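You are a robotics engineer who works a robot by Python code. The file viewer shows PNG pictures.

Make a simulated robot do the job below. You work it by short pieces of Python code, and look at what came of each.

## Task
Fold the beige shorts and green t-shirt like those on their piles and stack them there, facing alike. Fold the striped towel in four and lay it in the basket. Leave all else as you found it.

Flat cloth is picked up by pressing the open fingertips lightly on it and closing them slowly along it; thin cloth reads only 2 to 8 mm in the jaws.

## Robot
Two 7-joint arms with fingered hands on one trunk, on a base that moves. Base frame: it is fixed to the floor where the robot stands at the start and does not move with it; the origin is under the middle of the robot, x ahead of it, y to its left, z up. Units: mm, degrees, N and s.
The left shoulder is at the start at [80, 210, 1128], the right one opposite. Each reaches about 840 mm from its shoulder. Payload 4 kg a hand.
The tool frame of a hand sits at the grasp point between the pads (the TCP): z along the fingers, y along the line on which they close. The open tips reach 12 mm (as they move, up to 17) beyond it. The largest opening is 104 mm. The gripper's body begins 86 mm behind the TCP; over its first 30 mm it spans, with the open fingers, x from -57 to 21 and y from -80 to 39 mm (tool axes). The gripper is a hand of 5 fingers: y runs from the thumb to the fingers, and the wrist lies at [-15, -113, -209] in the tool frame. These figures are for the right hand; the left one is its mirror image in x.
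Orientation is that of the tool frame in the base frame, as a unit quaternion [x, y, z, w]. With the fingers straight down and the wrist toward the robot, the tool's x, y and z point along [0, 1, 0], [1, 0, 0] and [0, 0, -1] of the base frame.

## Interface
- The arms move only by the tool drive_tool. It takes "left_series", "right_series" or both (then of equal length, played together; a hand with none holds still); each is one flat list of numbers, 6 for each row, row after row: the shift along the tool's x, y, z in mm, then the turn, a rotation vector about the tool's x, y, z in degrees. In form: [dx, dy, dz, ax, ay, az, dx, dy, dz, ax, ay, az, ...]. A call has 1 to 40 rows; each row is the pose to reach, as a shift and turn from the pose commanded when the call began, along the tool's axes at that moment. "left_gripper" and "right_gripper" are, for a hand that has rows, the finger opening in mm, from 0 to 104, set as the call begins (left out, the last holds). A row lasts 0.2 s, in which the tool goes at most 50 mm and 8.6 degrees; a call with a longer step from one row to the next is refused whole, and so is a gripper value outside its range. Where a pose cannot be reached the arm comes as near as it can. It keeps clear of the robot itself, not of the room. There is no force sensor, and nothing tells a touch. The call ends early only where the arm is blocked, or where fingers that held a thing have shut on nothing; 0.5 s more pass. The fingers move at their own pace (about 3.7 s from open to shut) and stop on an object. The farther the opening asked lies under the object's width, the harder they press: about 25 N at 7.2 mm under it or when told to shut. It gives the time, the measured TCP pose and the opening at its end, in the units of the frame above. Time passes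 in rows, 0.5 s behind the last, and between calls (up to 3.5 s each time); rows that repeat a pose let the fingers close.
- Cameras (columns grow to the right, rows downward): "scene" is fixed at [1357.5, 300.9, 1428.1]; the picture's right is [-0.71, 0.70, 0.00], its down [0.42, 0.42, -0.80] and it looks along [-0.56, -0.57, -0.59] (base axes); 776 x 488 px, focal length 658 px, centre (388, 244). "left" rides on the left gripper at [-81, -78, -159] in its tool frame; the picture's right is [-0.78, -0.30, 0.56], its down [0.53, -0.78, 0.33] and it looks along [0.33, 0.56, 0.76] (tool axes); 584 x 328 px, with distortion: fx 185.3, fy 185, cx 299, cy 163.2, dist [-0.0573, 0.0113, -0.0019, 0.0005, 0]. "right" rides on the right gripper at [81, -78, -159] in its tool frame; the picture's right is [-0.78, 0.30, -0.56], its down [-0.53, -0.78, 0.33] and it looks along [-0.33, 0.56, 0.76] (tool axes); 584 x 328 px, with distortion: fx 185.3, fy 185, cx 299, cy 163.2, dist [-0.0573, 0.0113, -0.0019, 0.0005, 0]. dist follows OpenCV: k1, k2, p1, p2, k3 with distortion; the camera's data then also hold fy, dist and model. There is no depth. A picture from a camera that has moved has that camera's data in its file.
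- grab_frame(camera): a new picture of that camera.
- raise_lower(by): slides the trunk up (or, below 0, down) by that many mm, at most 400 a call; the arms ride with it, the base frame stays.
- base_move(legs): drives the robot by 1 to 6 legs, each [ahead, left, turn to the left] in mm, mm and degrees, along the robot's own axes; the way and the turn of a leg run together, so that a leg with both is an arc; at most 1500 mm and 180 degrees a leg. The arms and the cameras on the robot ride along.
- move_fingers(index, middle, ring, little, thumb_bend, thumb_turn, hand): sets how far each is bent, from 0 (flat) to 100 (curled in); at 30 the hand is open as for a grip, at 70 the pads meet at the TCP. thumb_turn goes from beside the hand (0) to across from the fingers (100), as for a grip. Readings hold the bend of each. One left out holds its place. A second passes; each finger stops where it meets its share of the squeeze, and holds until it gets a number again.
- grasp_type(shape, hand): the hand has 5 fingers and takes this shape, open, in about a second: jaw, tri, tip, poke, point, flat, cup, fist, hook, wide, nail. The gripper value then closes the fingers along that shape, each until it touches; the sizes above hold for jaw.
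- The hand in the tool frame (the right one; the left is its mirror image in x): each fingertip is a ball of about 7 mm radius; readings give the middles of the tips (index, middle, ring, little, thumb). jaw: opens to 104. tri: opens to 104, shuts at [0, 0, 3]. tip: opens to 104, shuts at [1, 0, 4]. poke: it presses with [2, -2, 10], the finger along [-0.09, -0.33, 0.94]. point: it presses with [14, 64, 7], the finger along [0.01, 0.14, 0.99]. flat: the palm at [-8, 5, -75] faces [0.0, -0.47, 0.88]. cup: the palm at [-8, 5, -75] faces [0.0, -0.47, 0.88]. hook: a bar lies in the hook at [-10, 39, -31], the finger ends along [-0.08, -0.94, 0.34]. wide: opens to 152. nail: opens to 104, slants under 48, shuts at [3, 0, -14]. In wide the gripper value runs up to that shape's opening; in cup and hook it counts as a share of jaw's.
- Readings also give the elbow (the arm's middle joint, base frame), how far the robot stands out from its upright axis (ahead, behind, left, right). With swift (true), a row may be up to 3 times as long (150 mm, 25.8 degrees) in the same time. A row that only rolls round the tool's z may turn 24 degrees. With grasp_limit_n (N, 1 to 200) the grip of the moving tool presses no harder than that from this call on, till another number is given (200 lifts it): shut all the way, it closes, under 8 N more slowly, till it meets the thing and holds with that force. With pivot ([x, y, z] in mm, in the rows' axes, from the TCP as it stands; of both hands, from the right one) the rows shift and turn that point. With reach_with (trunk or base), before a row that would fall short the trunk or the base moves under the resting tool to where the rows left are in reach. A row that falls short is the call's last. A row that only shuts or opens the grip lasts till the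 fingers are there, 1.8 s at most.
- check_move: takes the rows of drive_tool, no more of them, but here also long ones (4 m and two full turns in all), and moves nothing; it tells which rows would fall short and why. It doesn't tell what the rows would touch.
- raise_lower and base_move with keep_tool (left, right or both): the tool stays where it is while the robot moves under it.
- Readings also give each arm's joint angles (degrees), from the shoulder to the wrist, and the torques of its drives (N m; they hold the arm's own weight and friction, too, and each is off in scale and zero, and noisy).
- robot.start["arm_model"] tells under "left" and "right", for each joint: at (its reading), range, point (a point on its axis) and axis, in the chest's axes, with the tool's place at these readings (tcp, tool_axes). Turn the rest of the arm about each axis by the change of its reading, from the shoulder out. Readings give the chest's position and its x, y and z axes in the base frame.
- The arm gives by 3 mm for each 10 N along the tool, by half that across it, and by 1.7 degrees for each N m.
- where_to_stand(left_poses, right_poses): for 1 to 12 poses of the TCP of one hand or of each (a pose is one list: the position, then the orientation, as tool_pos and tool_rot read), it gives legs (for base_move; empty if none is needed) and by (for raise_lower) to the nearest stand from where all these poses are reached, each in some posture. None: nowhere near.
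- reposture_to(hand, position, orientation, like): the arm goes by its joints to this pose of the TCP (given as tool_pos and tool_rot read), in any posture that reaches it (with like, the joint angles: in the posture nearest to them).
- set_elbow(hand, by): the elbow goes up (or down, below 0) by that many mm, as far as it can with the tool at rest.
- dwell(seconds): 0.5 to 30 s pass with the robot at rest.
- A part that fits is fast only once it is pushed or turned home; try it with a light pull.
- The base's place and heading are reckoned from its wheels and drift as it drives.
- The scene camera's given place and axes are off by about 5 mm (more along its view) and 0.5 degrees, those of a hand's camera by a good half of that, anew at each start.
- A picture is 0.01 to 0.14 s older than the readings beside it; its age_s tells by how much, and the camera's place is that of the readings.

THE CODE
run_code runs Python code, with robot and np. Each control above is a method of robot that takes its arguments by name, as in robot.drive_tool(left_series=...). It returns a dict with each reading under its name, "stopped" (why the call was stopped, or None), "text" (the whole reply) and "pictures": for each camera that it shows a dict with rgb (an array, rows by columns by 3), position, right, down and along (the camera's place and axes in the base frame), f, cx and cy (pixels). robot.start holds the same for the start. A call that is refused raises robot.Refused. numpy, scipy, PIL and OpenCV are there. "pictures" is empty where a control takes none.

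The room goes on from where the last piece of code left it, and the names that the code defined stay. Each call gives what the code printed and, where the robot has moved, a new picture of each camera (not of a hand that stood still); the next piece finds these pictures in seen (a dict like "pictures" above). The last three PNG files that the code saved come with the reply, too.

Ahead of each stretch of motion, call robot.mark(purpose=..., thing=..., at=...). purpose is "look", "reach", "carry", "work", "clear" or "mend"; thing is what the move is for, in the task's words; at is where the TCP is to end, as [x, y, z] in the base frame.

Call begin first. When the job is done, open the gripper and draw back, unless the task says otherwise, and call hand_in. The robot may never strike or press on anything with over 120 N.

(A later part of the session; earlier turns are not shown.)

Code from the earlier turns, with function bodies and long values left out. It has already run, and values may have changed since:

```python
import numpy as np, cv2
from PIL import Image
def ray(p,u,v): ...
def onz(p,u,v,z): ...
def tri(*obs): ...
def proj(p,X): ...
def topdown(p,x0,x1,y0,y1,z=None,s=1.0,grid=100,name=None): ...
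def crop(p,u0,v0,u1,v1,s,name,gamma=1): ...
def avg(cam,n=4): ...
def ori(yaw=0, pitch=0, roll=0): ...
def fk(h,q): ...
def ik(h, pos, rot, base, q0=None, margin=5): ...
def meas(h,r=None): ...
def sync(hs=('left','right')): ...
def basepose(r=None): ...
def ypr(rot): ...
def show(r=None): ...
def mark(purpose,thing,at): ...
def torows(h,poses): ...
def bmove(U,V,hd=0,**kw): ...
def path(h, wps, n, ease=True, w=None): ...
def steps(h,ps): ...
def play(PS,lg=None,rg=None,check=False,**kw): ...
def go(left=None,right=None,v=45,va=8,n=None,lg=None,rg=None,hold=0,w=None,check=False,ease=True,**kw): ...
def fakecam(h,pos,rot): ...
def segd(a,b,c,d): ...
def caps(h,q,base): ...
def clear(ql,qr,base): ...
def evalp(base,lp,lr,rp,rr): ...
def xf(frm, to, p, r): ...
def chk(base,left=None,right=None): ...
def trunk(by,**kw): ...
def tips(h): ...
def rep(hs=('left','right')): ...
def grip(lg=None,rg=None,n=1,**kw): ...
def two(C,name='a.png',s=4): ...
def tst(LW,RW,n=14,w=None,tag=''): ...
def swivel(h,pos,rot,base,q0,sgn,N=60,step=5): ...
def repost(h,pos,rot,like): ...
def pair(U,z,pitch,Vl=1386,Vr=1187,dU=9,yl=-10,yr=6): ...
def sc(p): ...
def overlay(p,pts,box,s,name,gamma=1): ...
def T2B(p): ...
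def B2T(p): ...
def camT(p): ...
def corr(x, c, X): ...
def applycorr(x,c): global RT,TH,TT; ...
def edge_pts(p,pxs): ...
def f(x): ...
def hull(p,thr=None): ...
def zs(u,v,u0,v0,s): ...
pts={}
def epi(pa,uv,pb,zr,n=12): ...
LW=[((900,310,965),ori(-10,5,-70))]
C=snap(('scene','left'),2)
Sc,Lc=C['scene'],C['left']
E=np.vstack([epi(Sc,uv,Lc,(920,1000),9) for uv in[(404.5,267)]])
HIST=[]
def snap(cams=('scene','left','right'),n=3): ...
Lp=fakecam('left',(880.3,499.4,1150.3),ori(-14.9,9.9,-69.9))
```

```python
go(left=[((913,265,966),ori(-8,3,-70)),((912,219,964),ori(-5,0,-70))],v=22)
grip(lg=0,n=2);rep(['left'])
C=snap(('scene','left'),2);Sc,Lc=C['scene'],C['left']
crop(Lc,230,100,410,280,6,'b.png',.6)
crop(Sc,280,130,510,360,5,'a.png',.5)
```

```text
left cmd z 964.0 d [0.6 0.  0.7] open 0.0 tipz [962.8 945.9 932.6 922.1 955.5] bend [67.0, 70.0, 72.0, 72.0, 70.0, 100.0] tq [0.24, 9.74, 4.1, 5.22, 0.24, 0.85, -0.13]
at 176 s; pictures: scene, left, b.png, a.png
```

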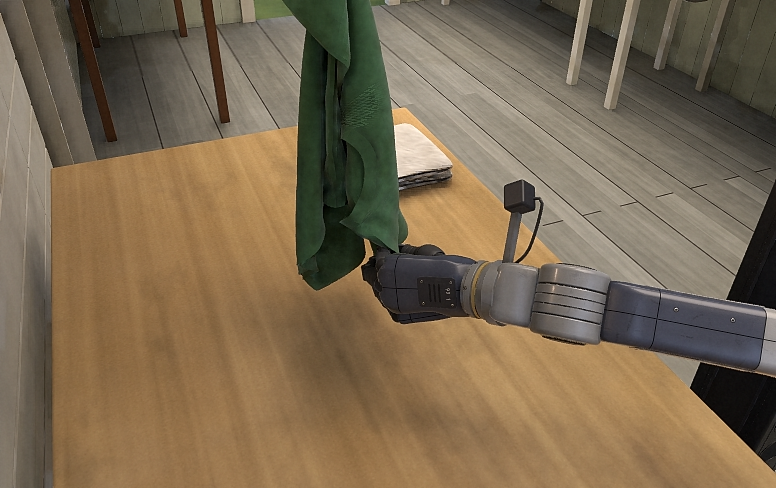

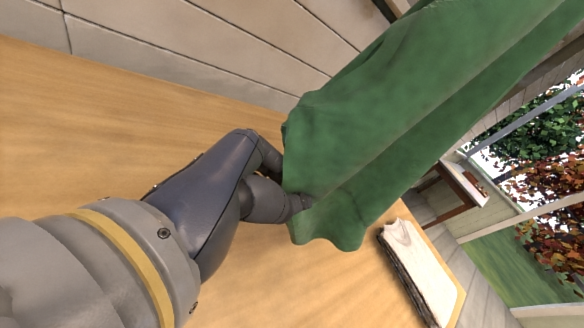

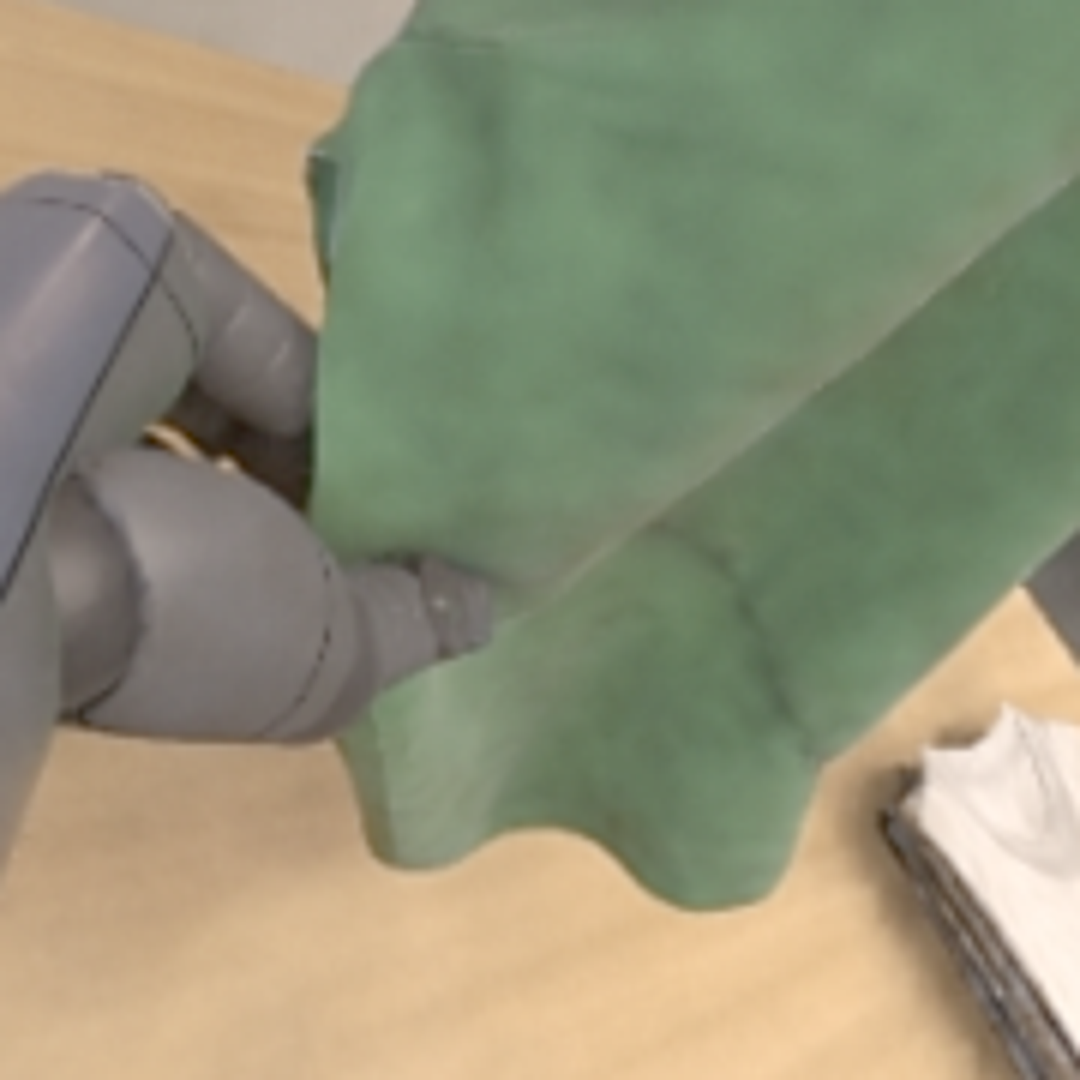

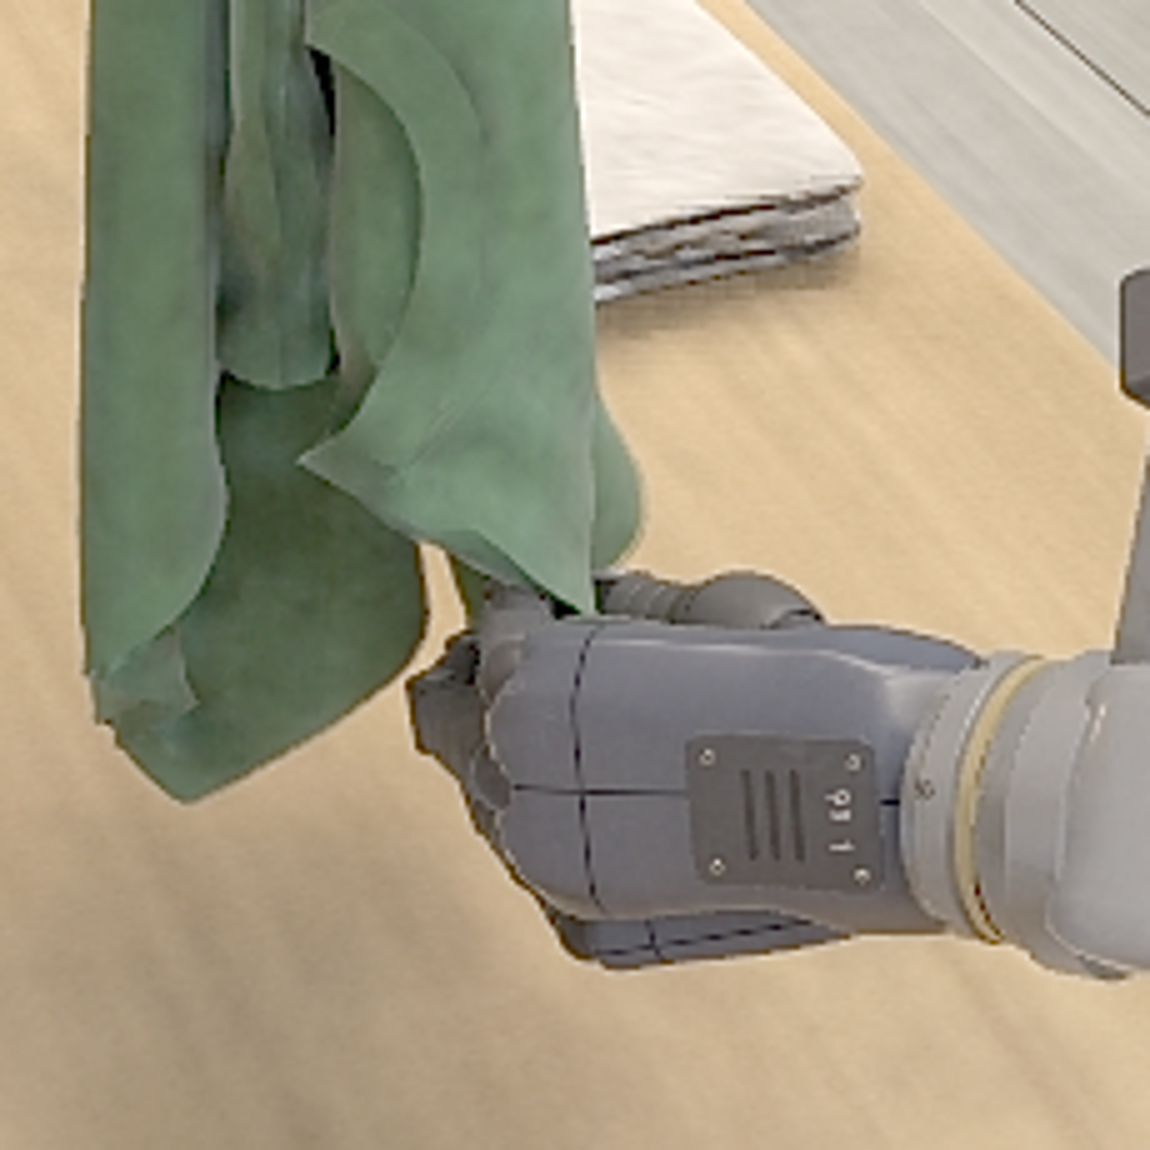

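```python
mark('work','green t-shirt',[900,470,1360])
LW=[((910,370,1050),ori(-5,10,-60)),((905,470,1200),ori(-8,25,-40)),((900,470,1360),ori(-10,40,-20))]
RW=[((935,150,1325),ori(70,45)),((915,120,1290),ori(45,45)),((900,120,1250),ori(25,40))]
if tst(LW,RW,20,[1,1,1]): go(left=LW,right=RW,n=20,w=[1,1,1]);show()
C=snap(n=1)
crop(C['scene'],150,0,650,400,3,'a.png',.6)
```

```text
every row is in reach
t 180.8 stopped None base [ 342.7  300.9   -0.  1227.4]
  left [ 900.5  470.  1360.3] [ -9.9  40.3 -20. ] open 0.0 elbow [ 556.  779. 1254.] q [61, 98, -49, 99, 81, -52, 36] d [ 0.5 -0.   0.3]
  right [ 898.4  122.4 1252.1] [23.4 40.3 -0.1] open 0.0 elbow [ 612.  -83. 1070.] q [40, 62, -29, 112, 51, -76, 9] d [-1.6  2.4  2.1]
at 183 s; pictures: scene, right, left, a.png
```

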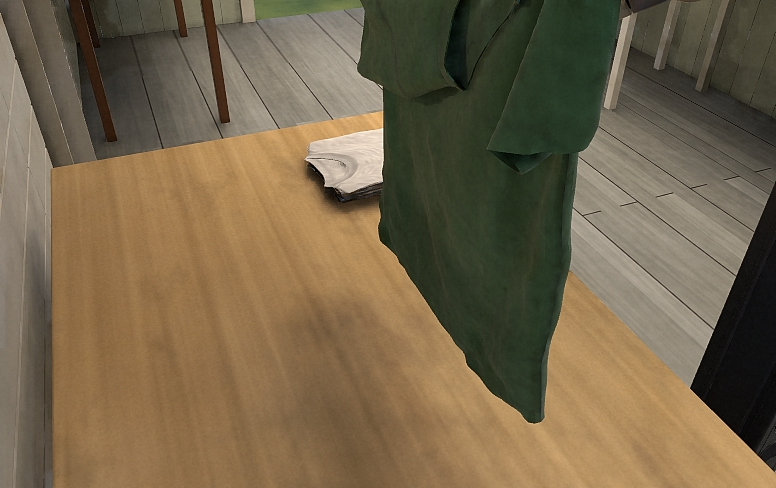

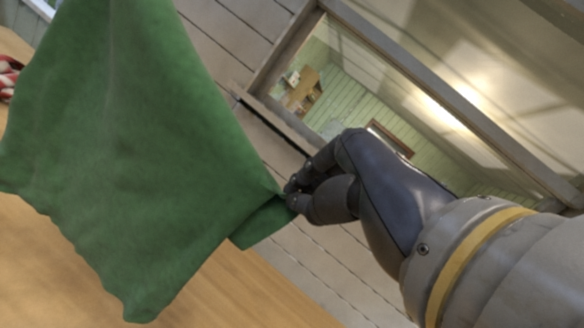

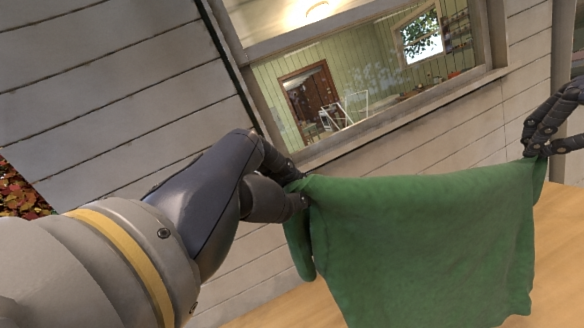

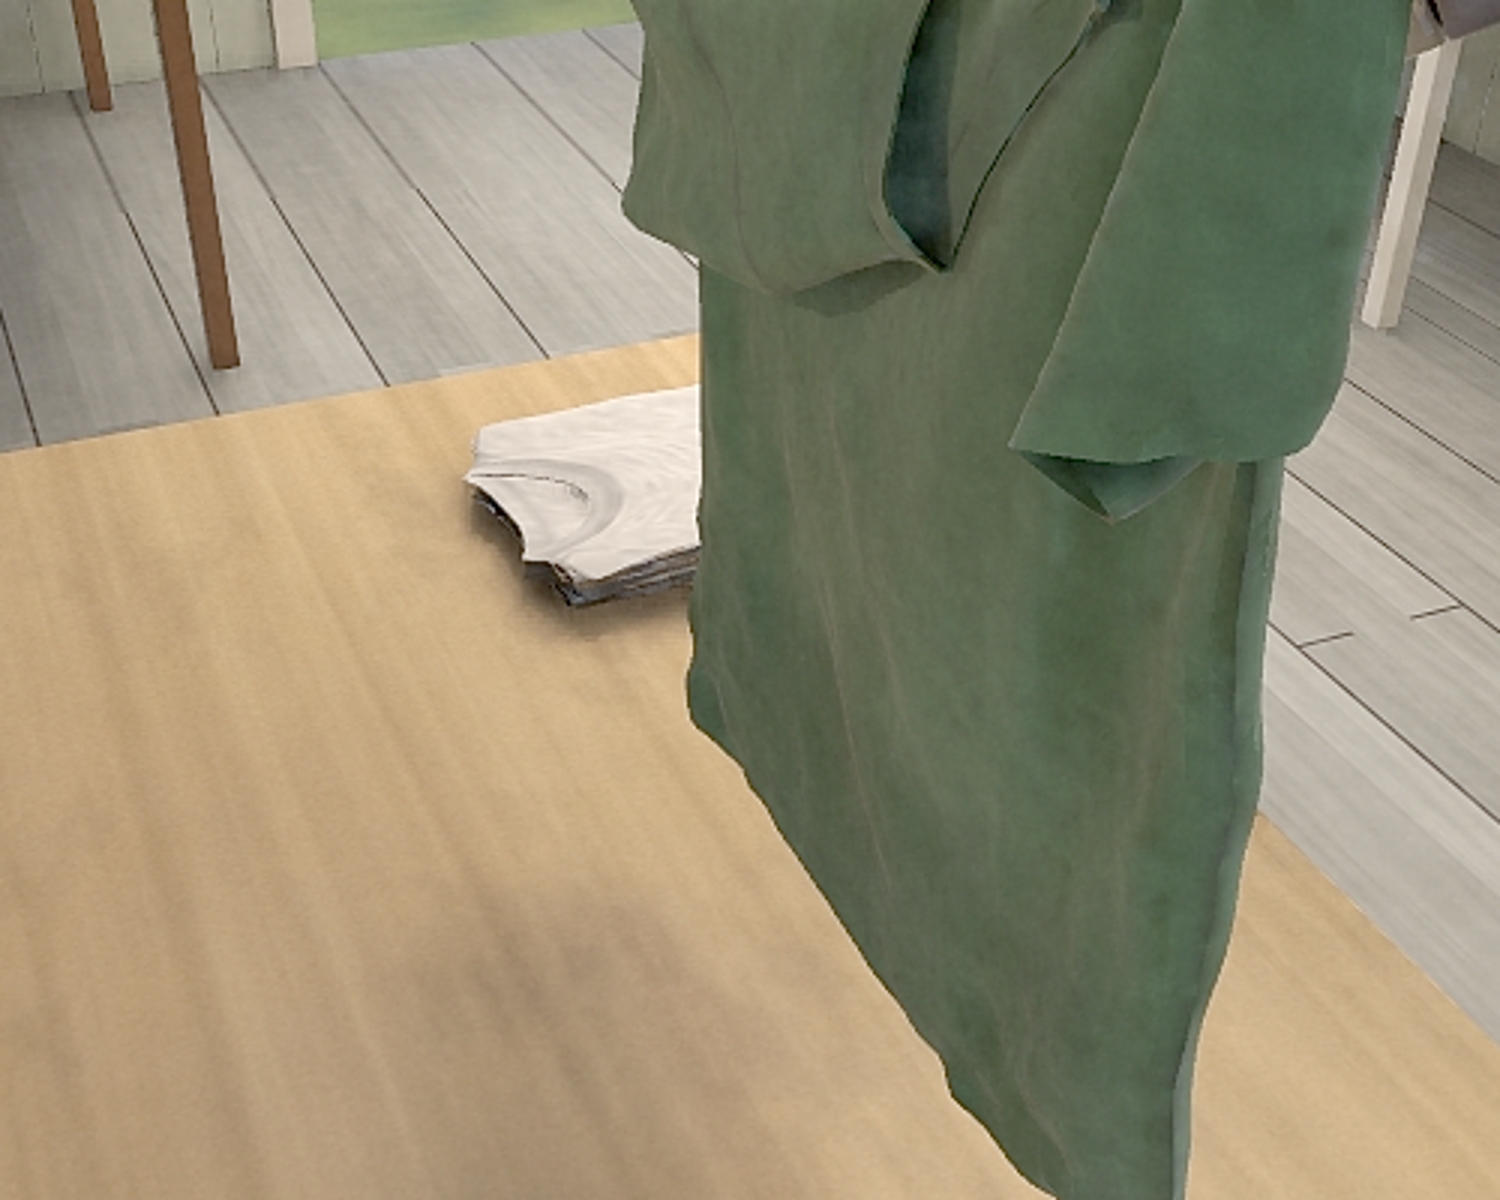

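```python
C=snap(n=2);Sc,Lc,Rc=C['scene'],C['left'],C['right']
print('R hem',tri((Sc,381,240),(Rc,143,322)),tri((Sc,381,240),(Lc,530,314)))
print('L hem',tri((Sc,537,422),(Rc,0,188)))
def onU(p,u,v,U):
    o,d=ray(p,u,v);return o+d*(U-o[0])/d[0]
print([onU(Sc,*uv,900).round() for uv in[(537,422),(381,240),(465,357)]])
print([onU(Rc,*uv,900).round() for uv in[(143,322),(0,188),(228,238)]])
```

```text
R hem (array([897.67764725, 170.98734044, 942.24165319]), [4.598354526442508, 4.59835452644254]) (array([890.04137874, 160.63071287, 926.72647551]), [10.196643920634678, 10.196643920634806])
L hem (array([882.19101744, 481.92892406, 946.99782696]), [4.869237642927503, 4.8692376429279])
[array([900., 509., 987.]), array([900., 165., 941.]), array([900., 388., 947.])]
[array([900., 175., 928.]), array([900., 508., 916.]), array([ 900.,  153., 1156.])]
at 191 s; pictures: none, as the robot has not moved
```

```python
mark('carry','green t-shirt',[740,330,835])
bmove(300,160,0);show()
Vl,Vr=332,-16
LW=[((1060,Vl,1320),ori(-10,48,-15)),((1160,Vl,1240),ori(-10,50,-10)),((1125,Vl,1195),ori(-10,48,-10)),((990,Vl,1065),ori(-10,40,-10)),((855,Vl,942),ori(-10,35,-10)),((742,Vl,835),ori(-10,30,-10))]
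RW=[((1060,Vr,1212),ori(20,45)),((1160,Vr,1132),ori(15,45)),((1125,Vr,1087),ori(15,43)),((990,Vr,957),ori(15,35)),((860,Vr,838),ori(15,28)),((846,Vr,830),ori(15,25))]
w=[2,1.4,.7,1.9,1.8,1.6]
tst(LW,RW,36,w)
```

```text
t 193.3 stopped None base [3.0100e+02 1.5660e+02 1.0000e-01 1.2274e+03]
  left [ 857.9  329.4 1360.5] [ -9.9  40.3 -20. ] open 0.0 elbow [ 513.  639. 1254.] q [61, 98, -49, 99, 81, -53, 36] d [0. 0. 0.]
  right [ 856.6  -18.  1252.3] [23.3 40.4  0.2] open 0.0 elbow [ 570. -222. 1069.] q [40, 62, -29, 112, 51, -76, 9] d [0. 0. 0.]
 every row is in reach
at 194 s; pictures: scene, right, left
```

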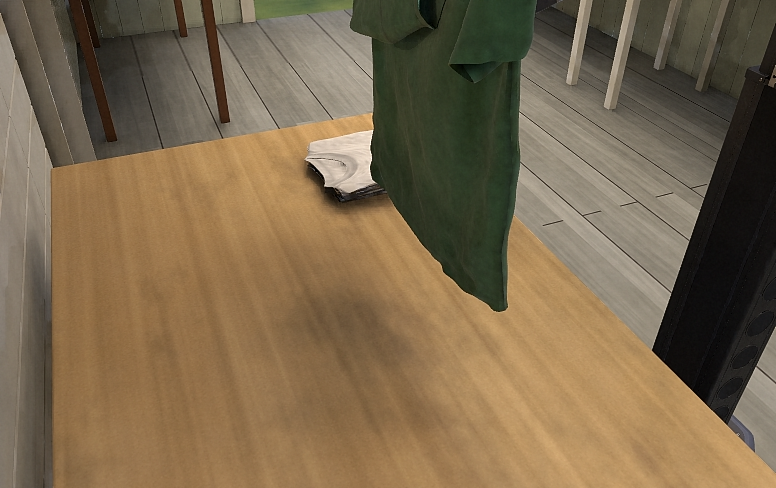

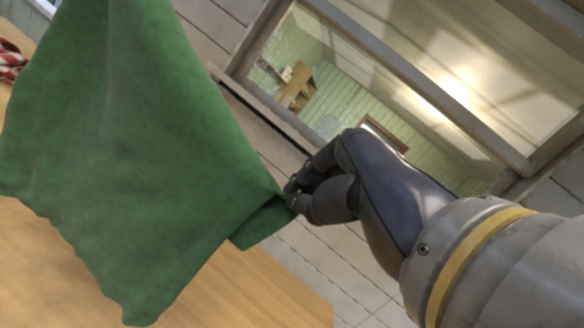

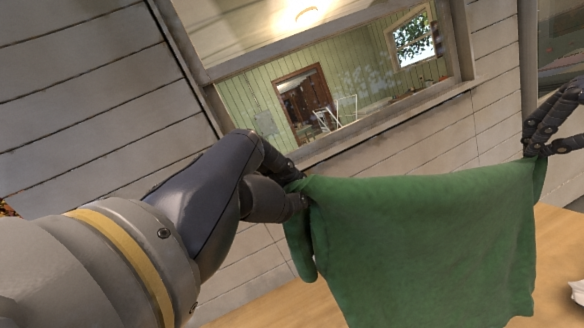

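```python
go(left=LW[:4],right=RW[:4],n=22,w=w[:4]);show()
C=snap(('scene',),1);Image.fromarray(C['scene']['rgb']).save('a.png')
if tst(LW[4:],RW[4:],12,w[4:]): go(left=LW[4:],right=RW[4:],n=12,w=w[4:]);show()
C=snap(n=2)
topdown(C['scene'],600,1250,-150,550,z=805,s=1.8,name='b.png',grid=50)
```

```text
t 200.7 stopped None base [3.0100e+02 1.5670e+02 1.0000e-01 1.2282e+03]
  left [ 989.5  332.2 1065.3] [-10.2  39.8  -9.7] open 0.0 elbow [ 534.  559. 1050.] q [47, 55, -66, 86, 36, -30, 23] d [-0.5  0.2  0.3]
  right [990.  -15.1 958.1] [14.9 35.4  0.1] open 0.0 elbow [ 504. -129.  966.] q [28, 32, -35, 79, 31, -34, -12] d [0.  0.9 1.1]
 every row is in reach
t 205.0 stopped None base [3.0100e+02 1.5670e+02 1.0000e-01 1.2275e+03]
  left [742.4 332.8 835.2] [-10.   29.6 -10. ] open 0.0 elbow [ 307.  576. 1022.] q [106, 44, -137, 107, -29, -13, 72] d [0.4 0.8 0.2]
  right [846.  -14.8 830.1] [15.  25.   0.2] open 0.0 elbow [368. -54. 927.] q [42, 2, -37, 94, 31, -38, -34] d [-0.   1.2  0.1]
at 205 s; pictures: scene, right, left, a.png, b.png
```

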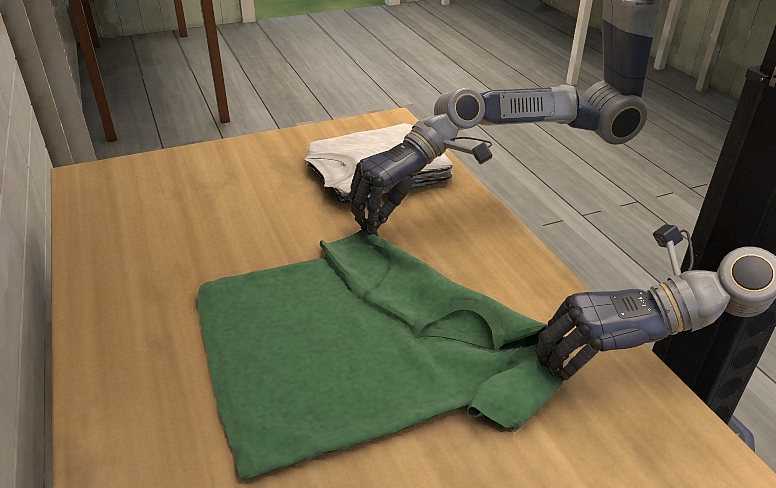

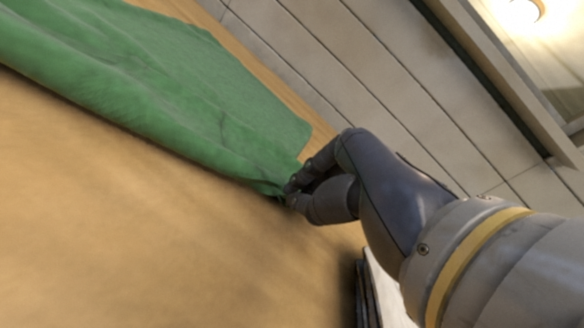

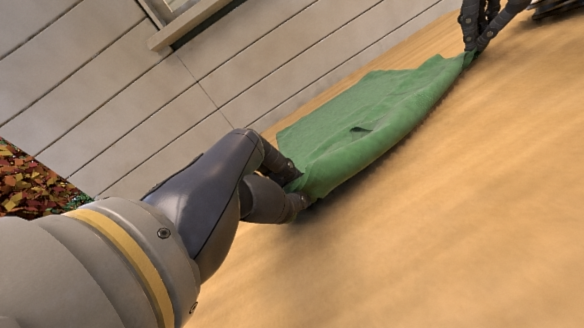

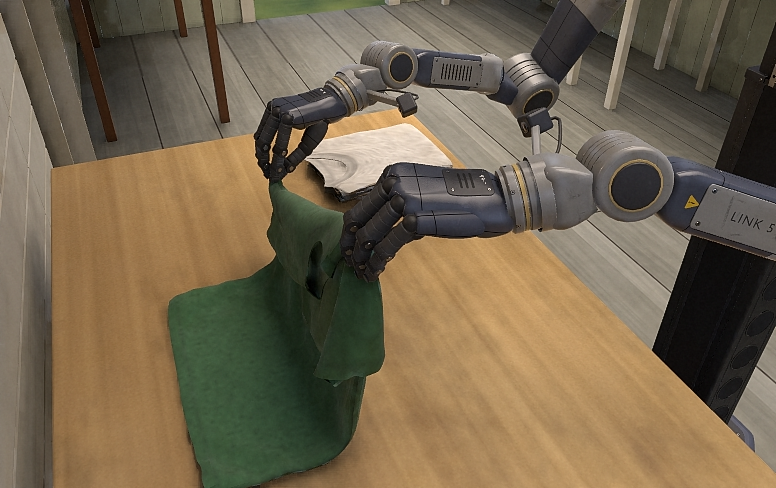

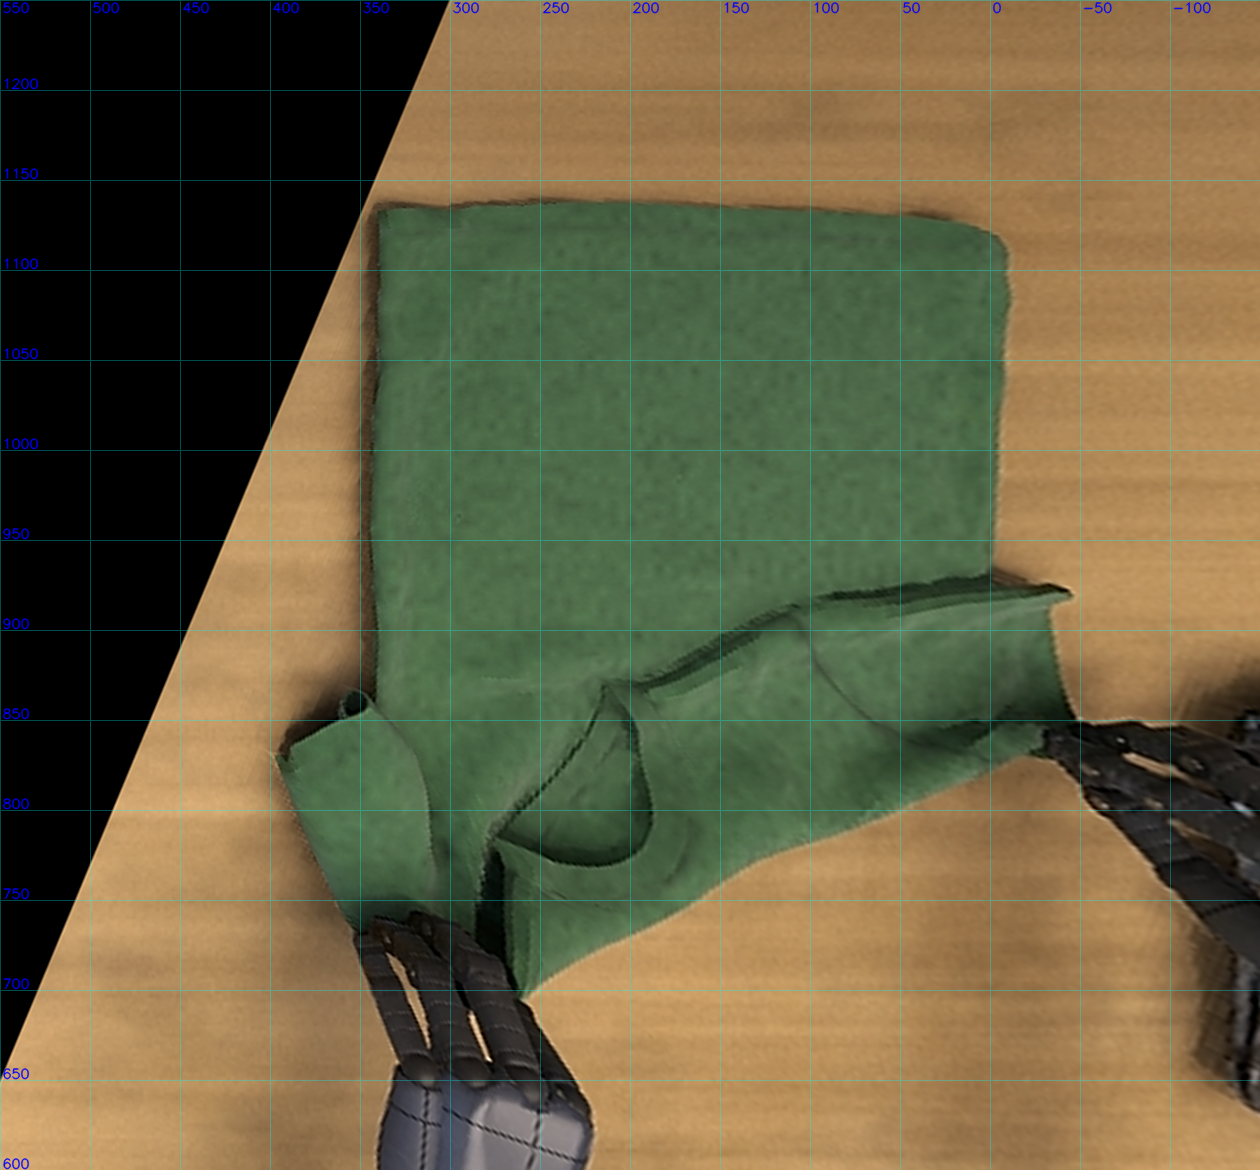

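```python
mark('reach','green t-shirt',[905,105,818])
grip(rg=30,n=1)
RW=[((828,-22,838),ori(15,25)),((830,-10,890),ori(10,15)),((890,80,895),ori(5,0))]
go(right=RW,v=30,rg=44,w=[.5,1,2]);show()
C=snap(('scene','right'),4);Sc,Rc=C['scene'],C['right']
topdown(Sc,650,1050,-120,330,z=808,s=2.6,name='a.png',grid=50)
topdown(Rc,650,1050,-120,330,z=808,s=2.6,name='b.png',grid=50)
```

```text
t 209.0 stopped None base [3.0110e+02 1.5670e+02 1.0000e-01 1.2273e+03]
  left [742.3 333.  835.2] [-10.   29.6 -10. ] open 0.0 elbow [ 306.  577. 1022.] q [106, 44, -137, 107, -29, -13, 72] d [0.3 1.  0.2]
  right [890.6  81.2 894.6] [ 4.9  0.  -0.2] open 43.7 elbow [ 550. -101.  984.] q [12, 39, -42, 82, 10, -77, 27] d [ 0.6  1.2 -0.4]
at 209 s; pictures: scene, right, a.png, b.png
```

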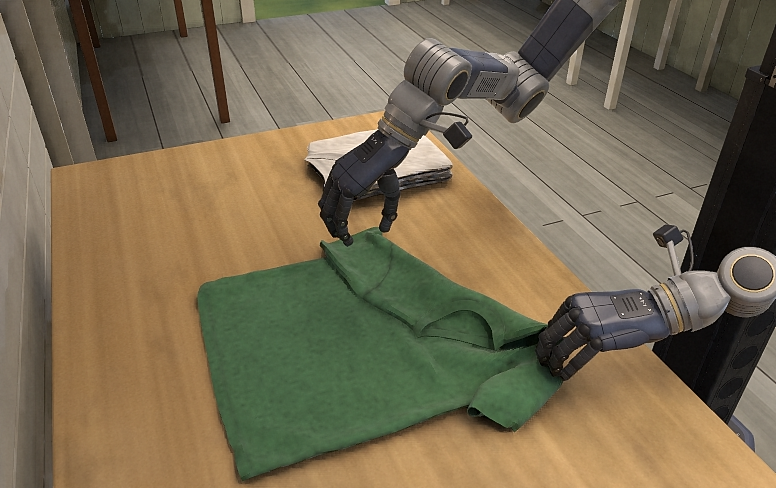

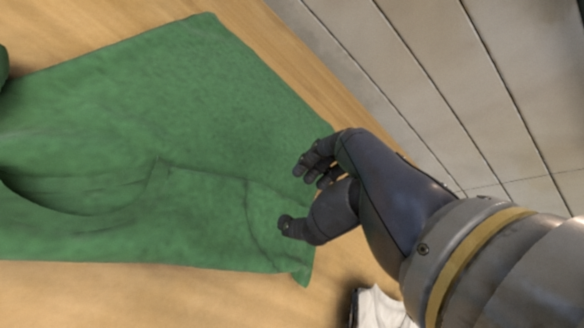

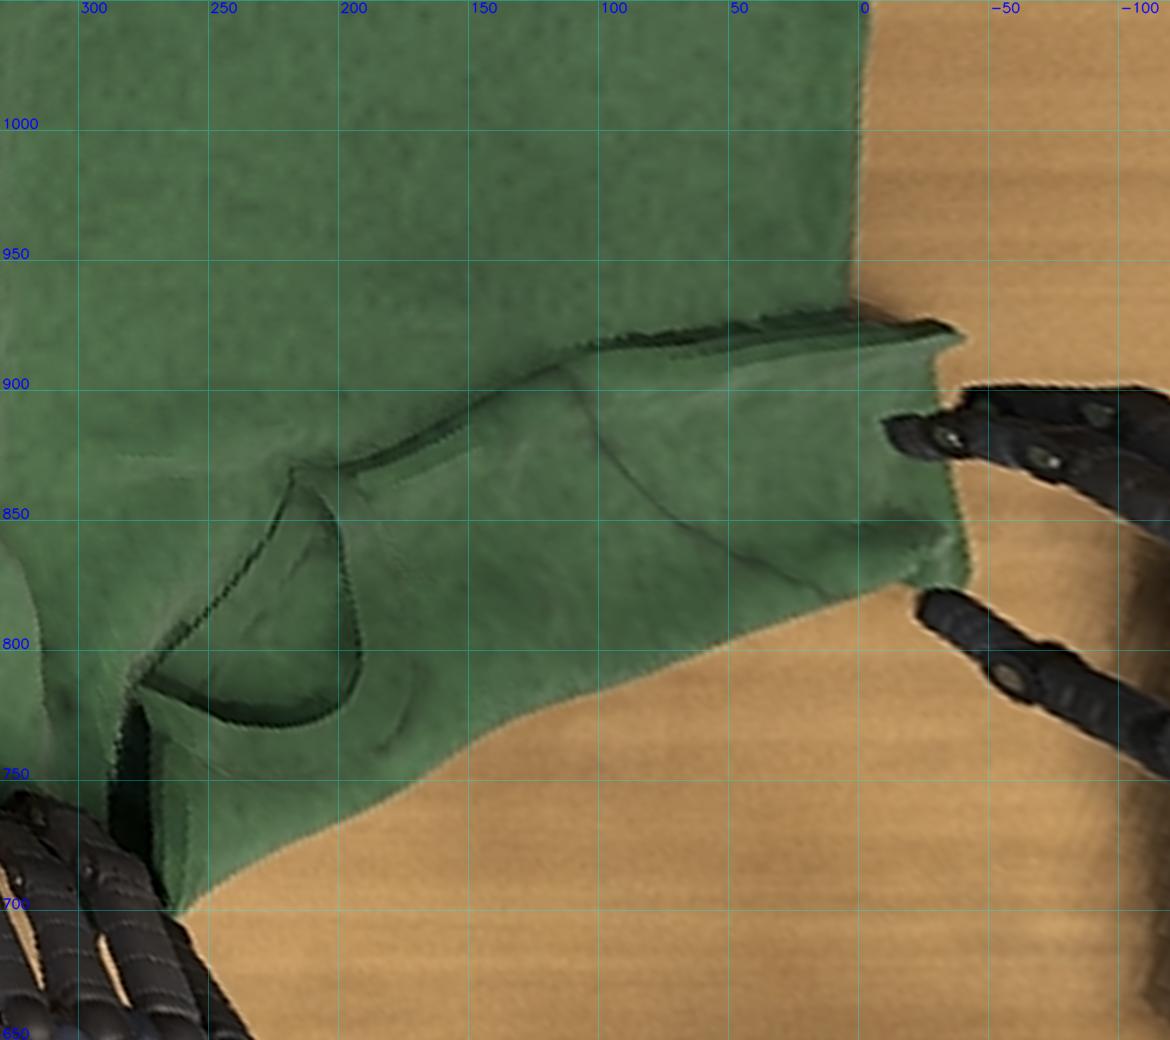

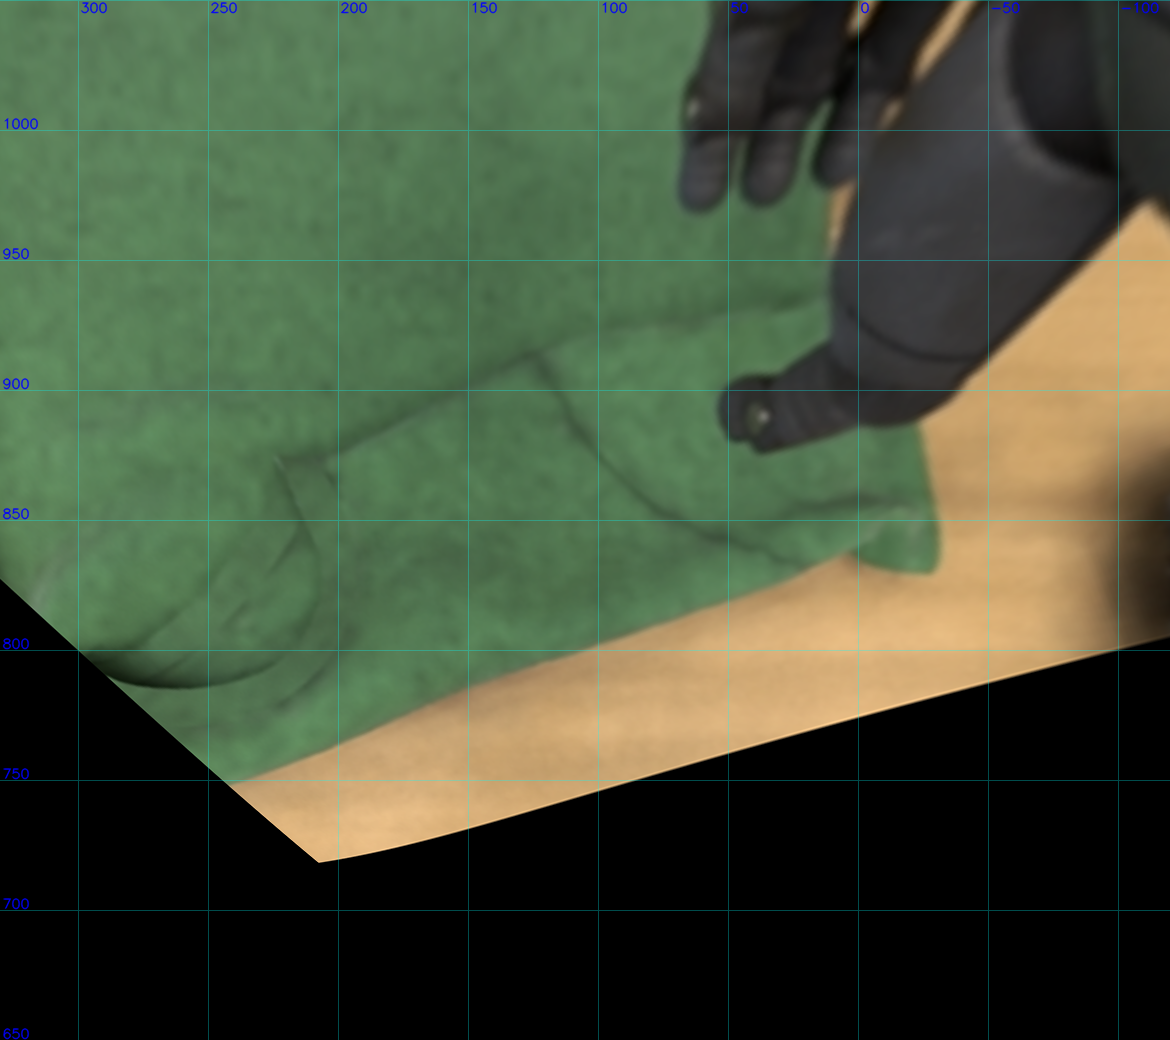

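```python
go(right=[((901,116,845),ori(18)),((901,117,815),ori(18))],v=22);rep(['right'])
grip(rg=0,n=2);rep(['right'])
mark('work','green t-shirt',[740,20,835])
go(right=[((893,112,865),ori(15,5))],v=18)
C=snap(('scene','right'),2);Sc,Rc=C['scene'],C['right']
crop(Sc,280,200,540,400,5,'a.png',.6)
```

```text
right cmd z 815.0 d [0.7 0.7 0.7] open 44.0 tipz [804.5 804.5 808.7 822.2 806.4] bend [53.0, 53.0, 53.0, 54.0, 53.0, 100.0] tq [0.12, 11.33, 1.2, 4.92, -0.23, 0.41, -0.15]
right cmd z 815.0 d [0.6 0.8 1. ] open 0.0 tipz [804.2 805.6 808.7 821.5 806.2] bend [69.0, 71.0, 72.0, 72.0, 69.0, 100.0] tq [0.87, 10.53, 1.18, 5.04, -0.24, 0.48, -0.2]
at 215 s; pictures: scene, right, a.png
```

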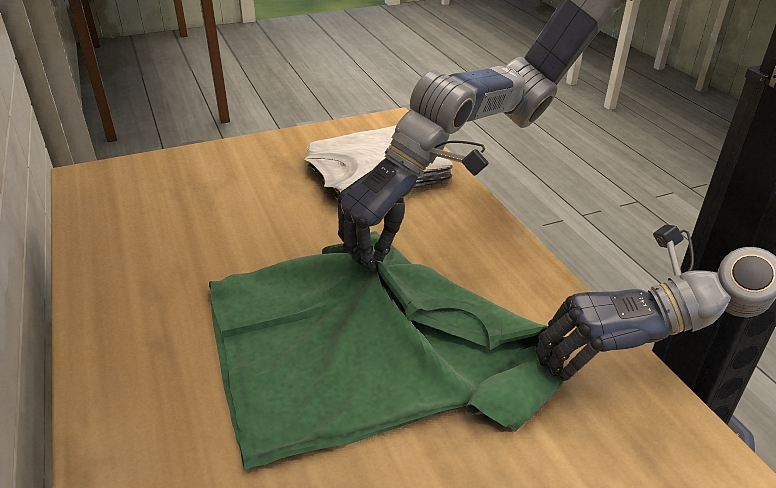

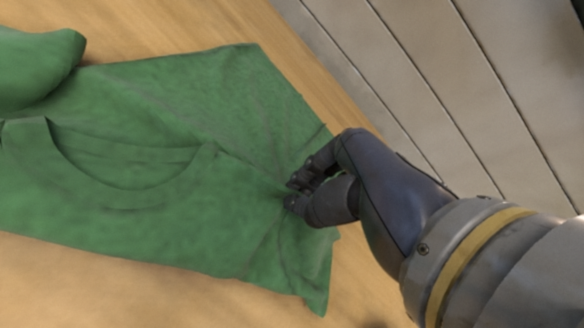

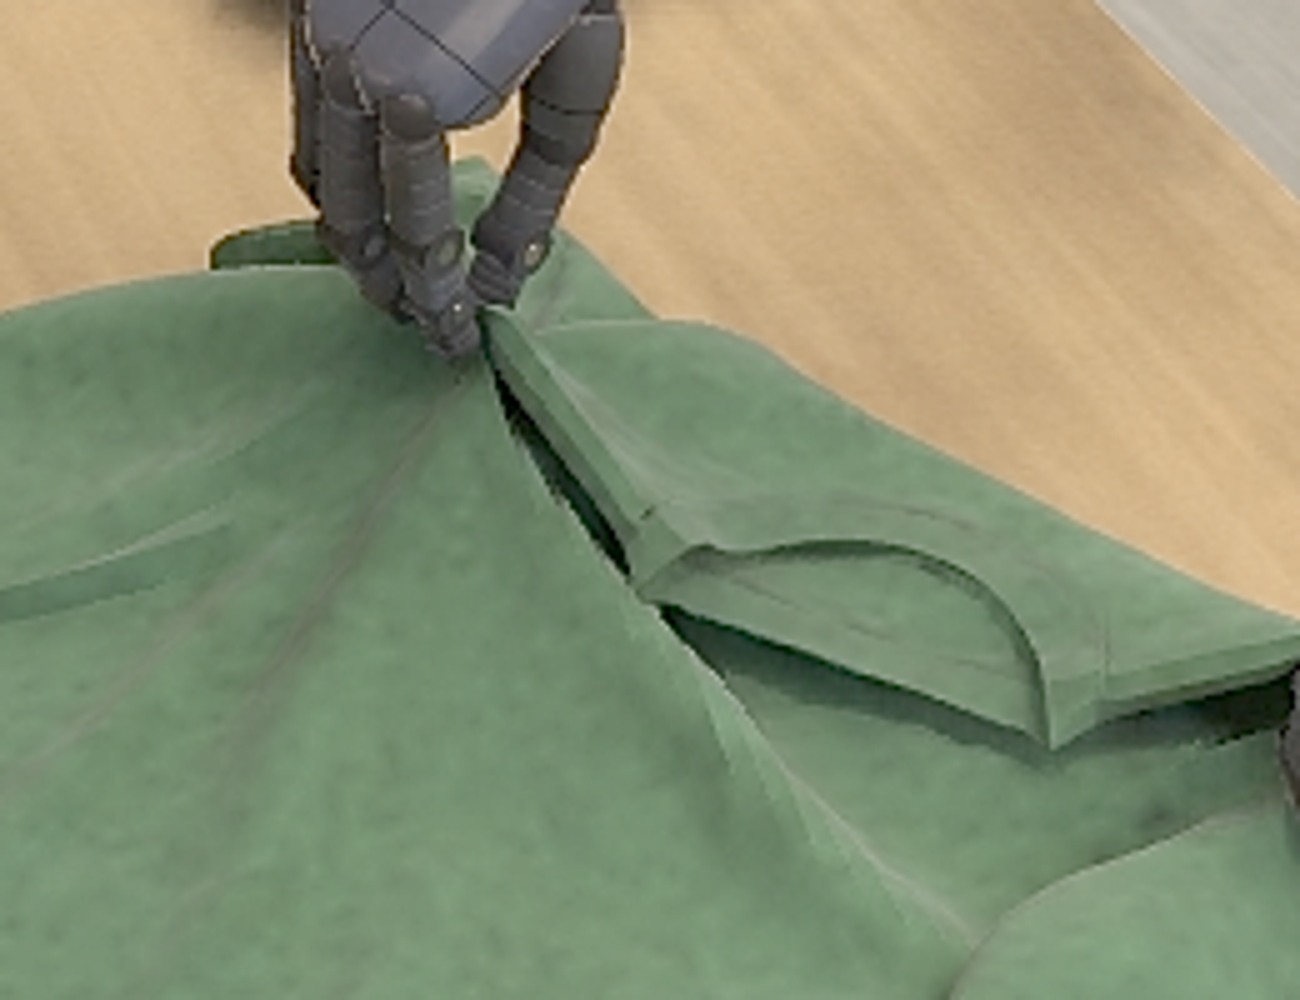

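```python
mark('mend','green t-shirt',[890,112,870])
go(right=[((900,116,836),ori(17,0))],v=18)
grip(rg=36,n=1)
go(right=[((893,105,880),ori(15,0))],v=22)
C=snap(('scene','right'),4);Sc,Rc=C['scene'],C['right']
crop(Sc,280,200,540,400,5,'a.png',.6)
topdown(Rc,750,1050,-50,300,z=815,s=3,name='b.png',grid=50)
topdown(Sc,750,1050,-50,300,z=815,s=3,name='c.png',grid=50)
```

```text
at 219 s; pictures: scene, right, a.png, b.png, c.png
```

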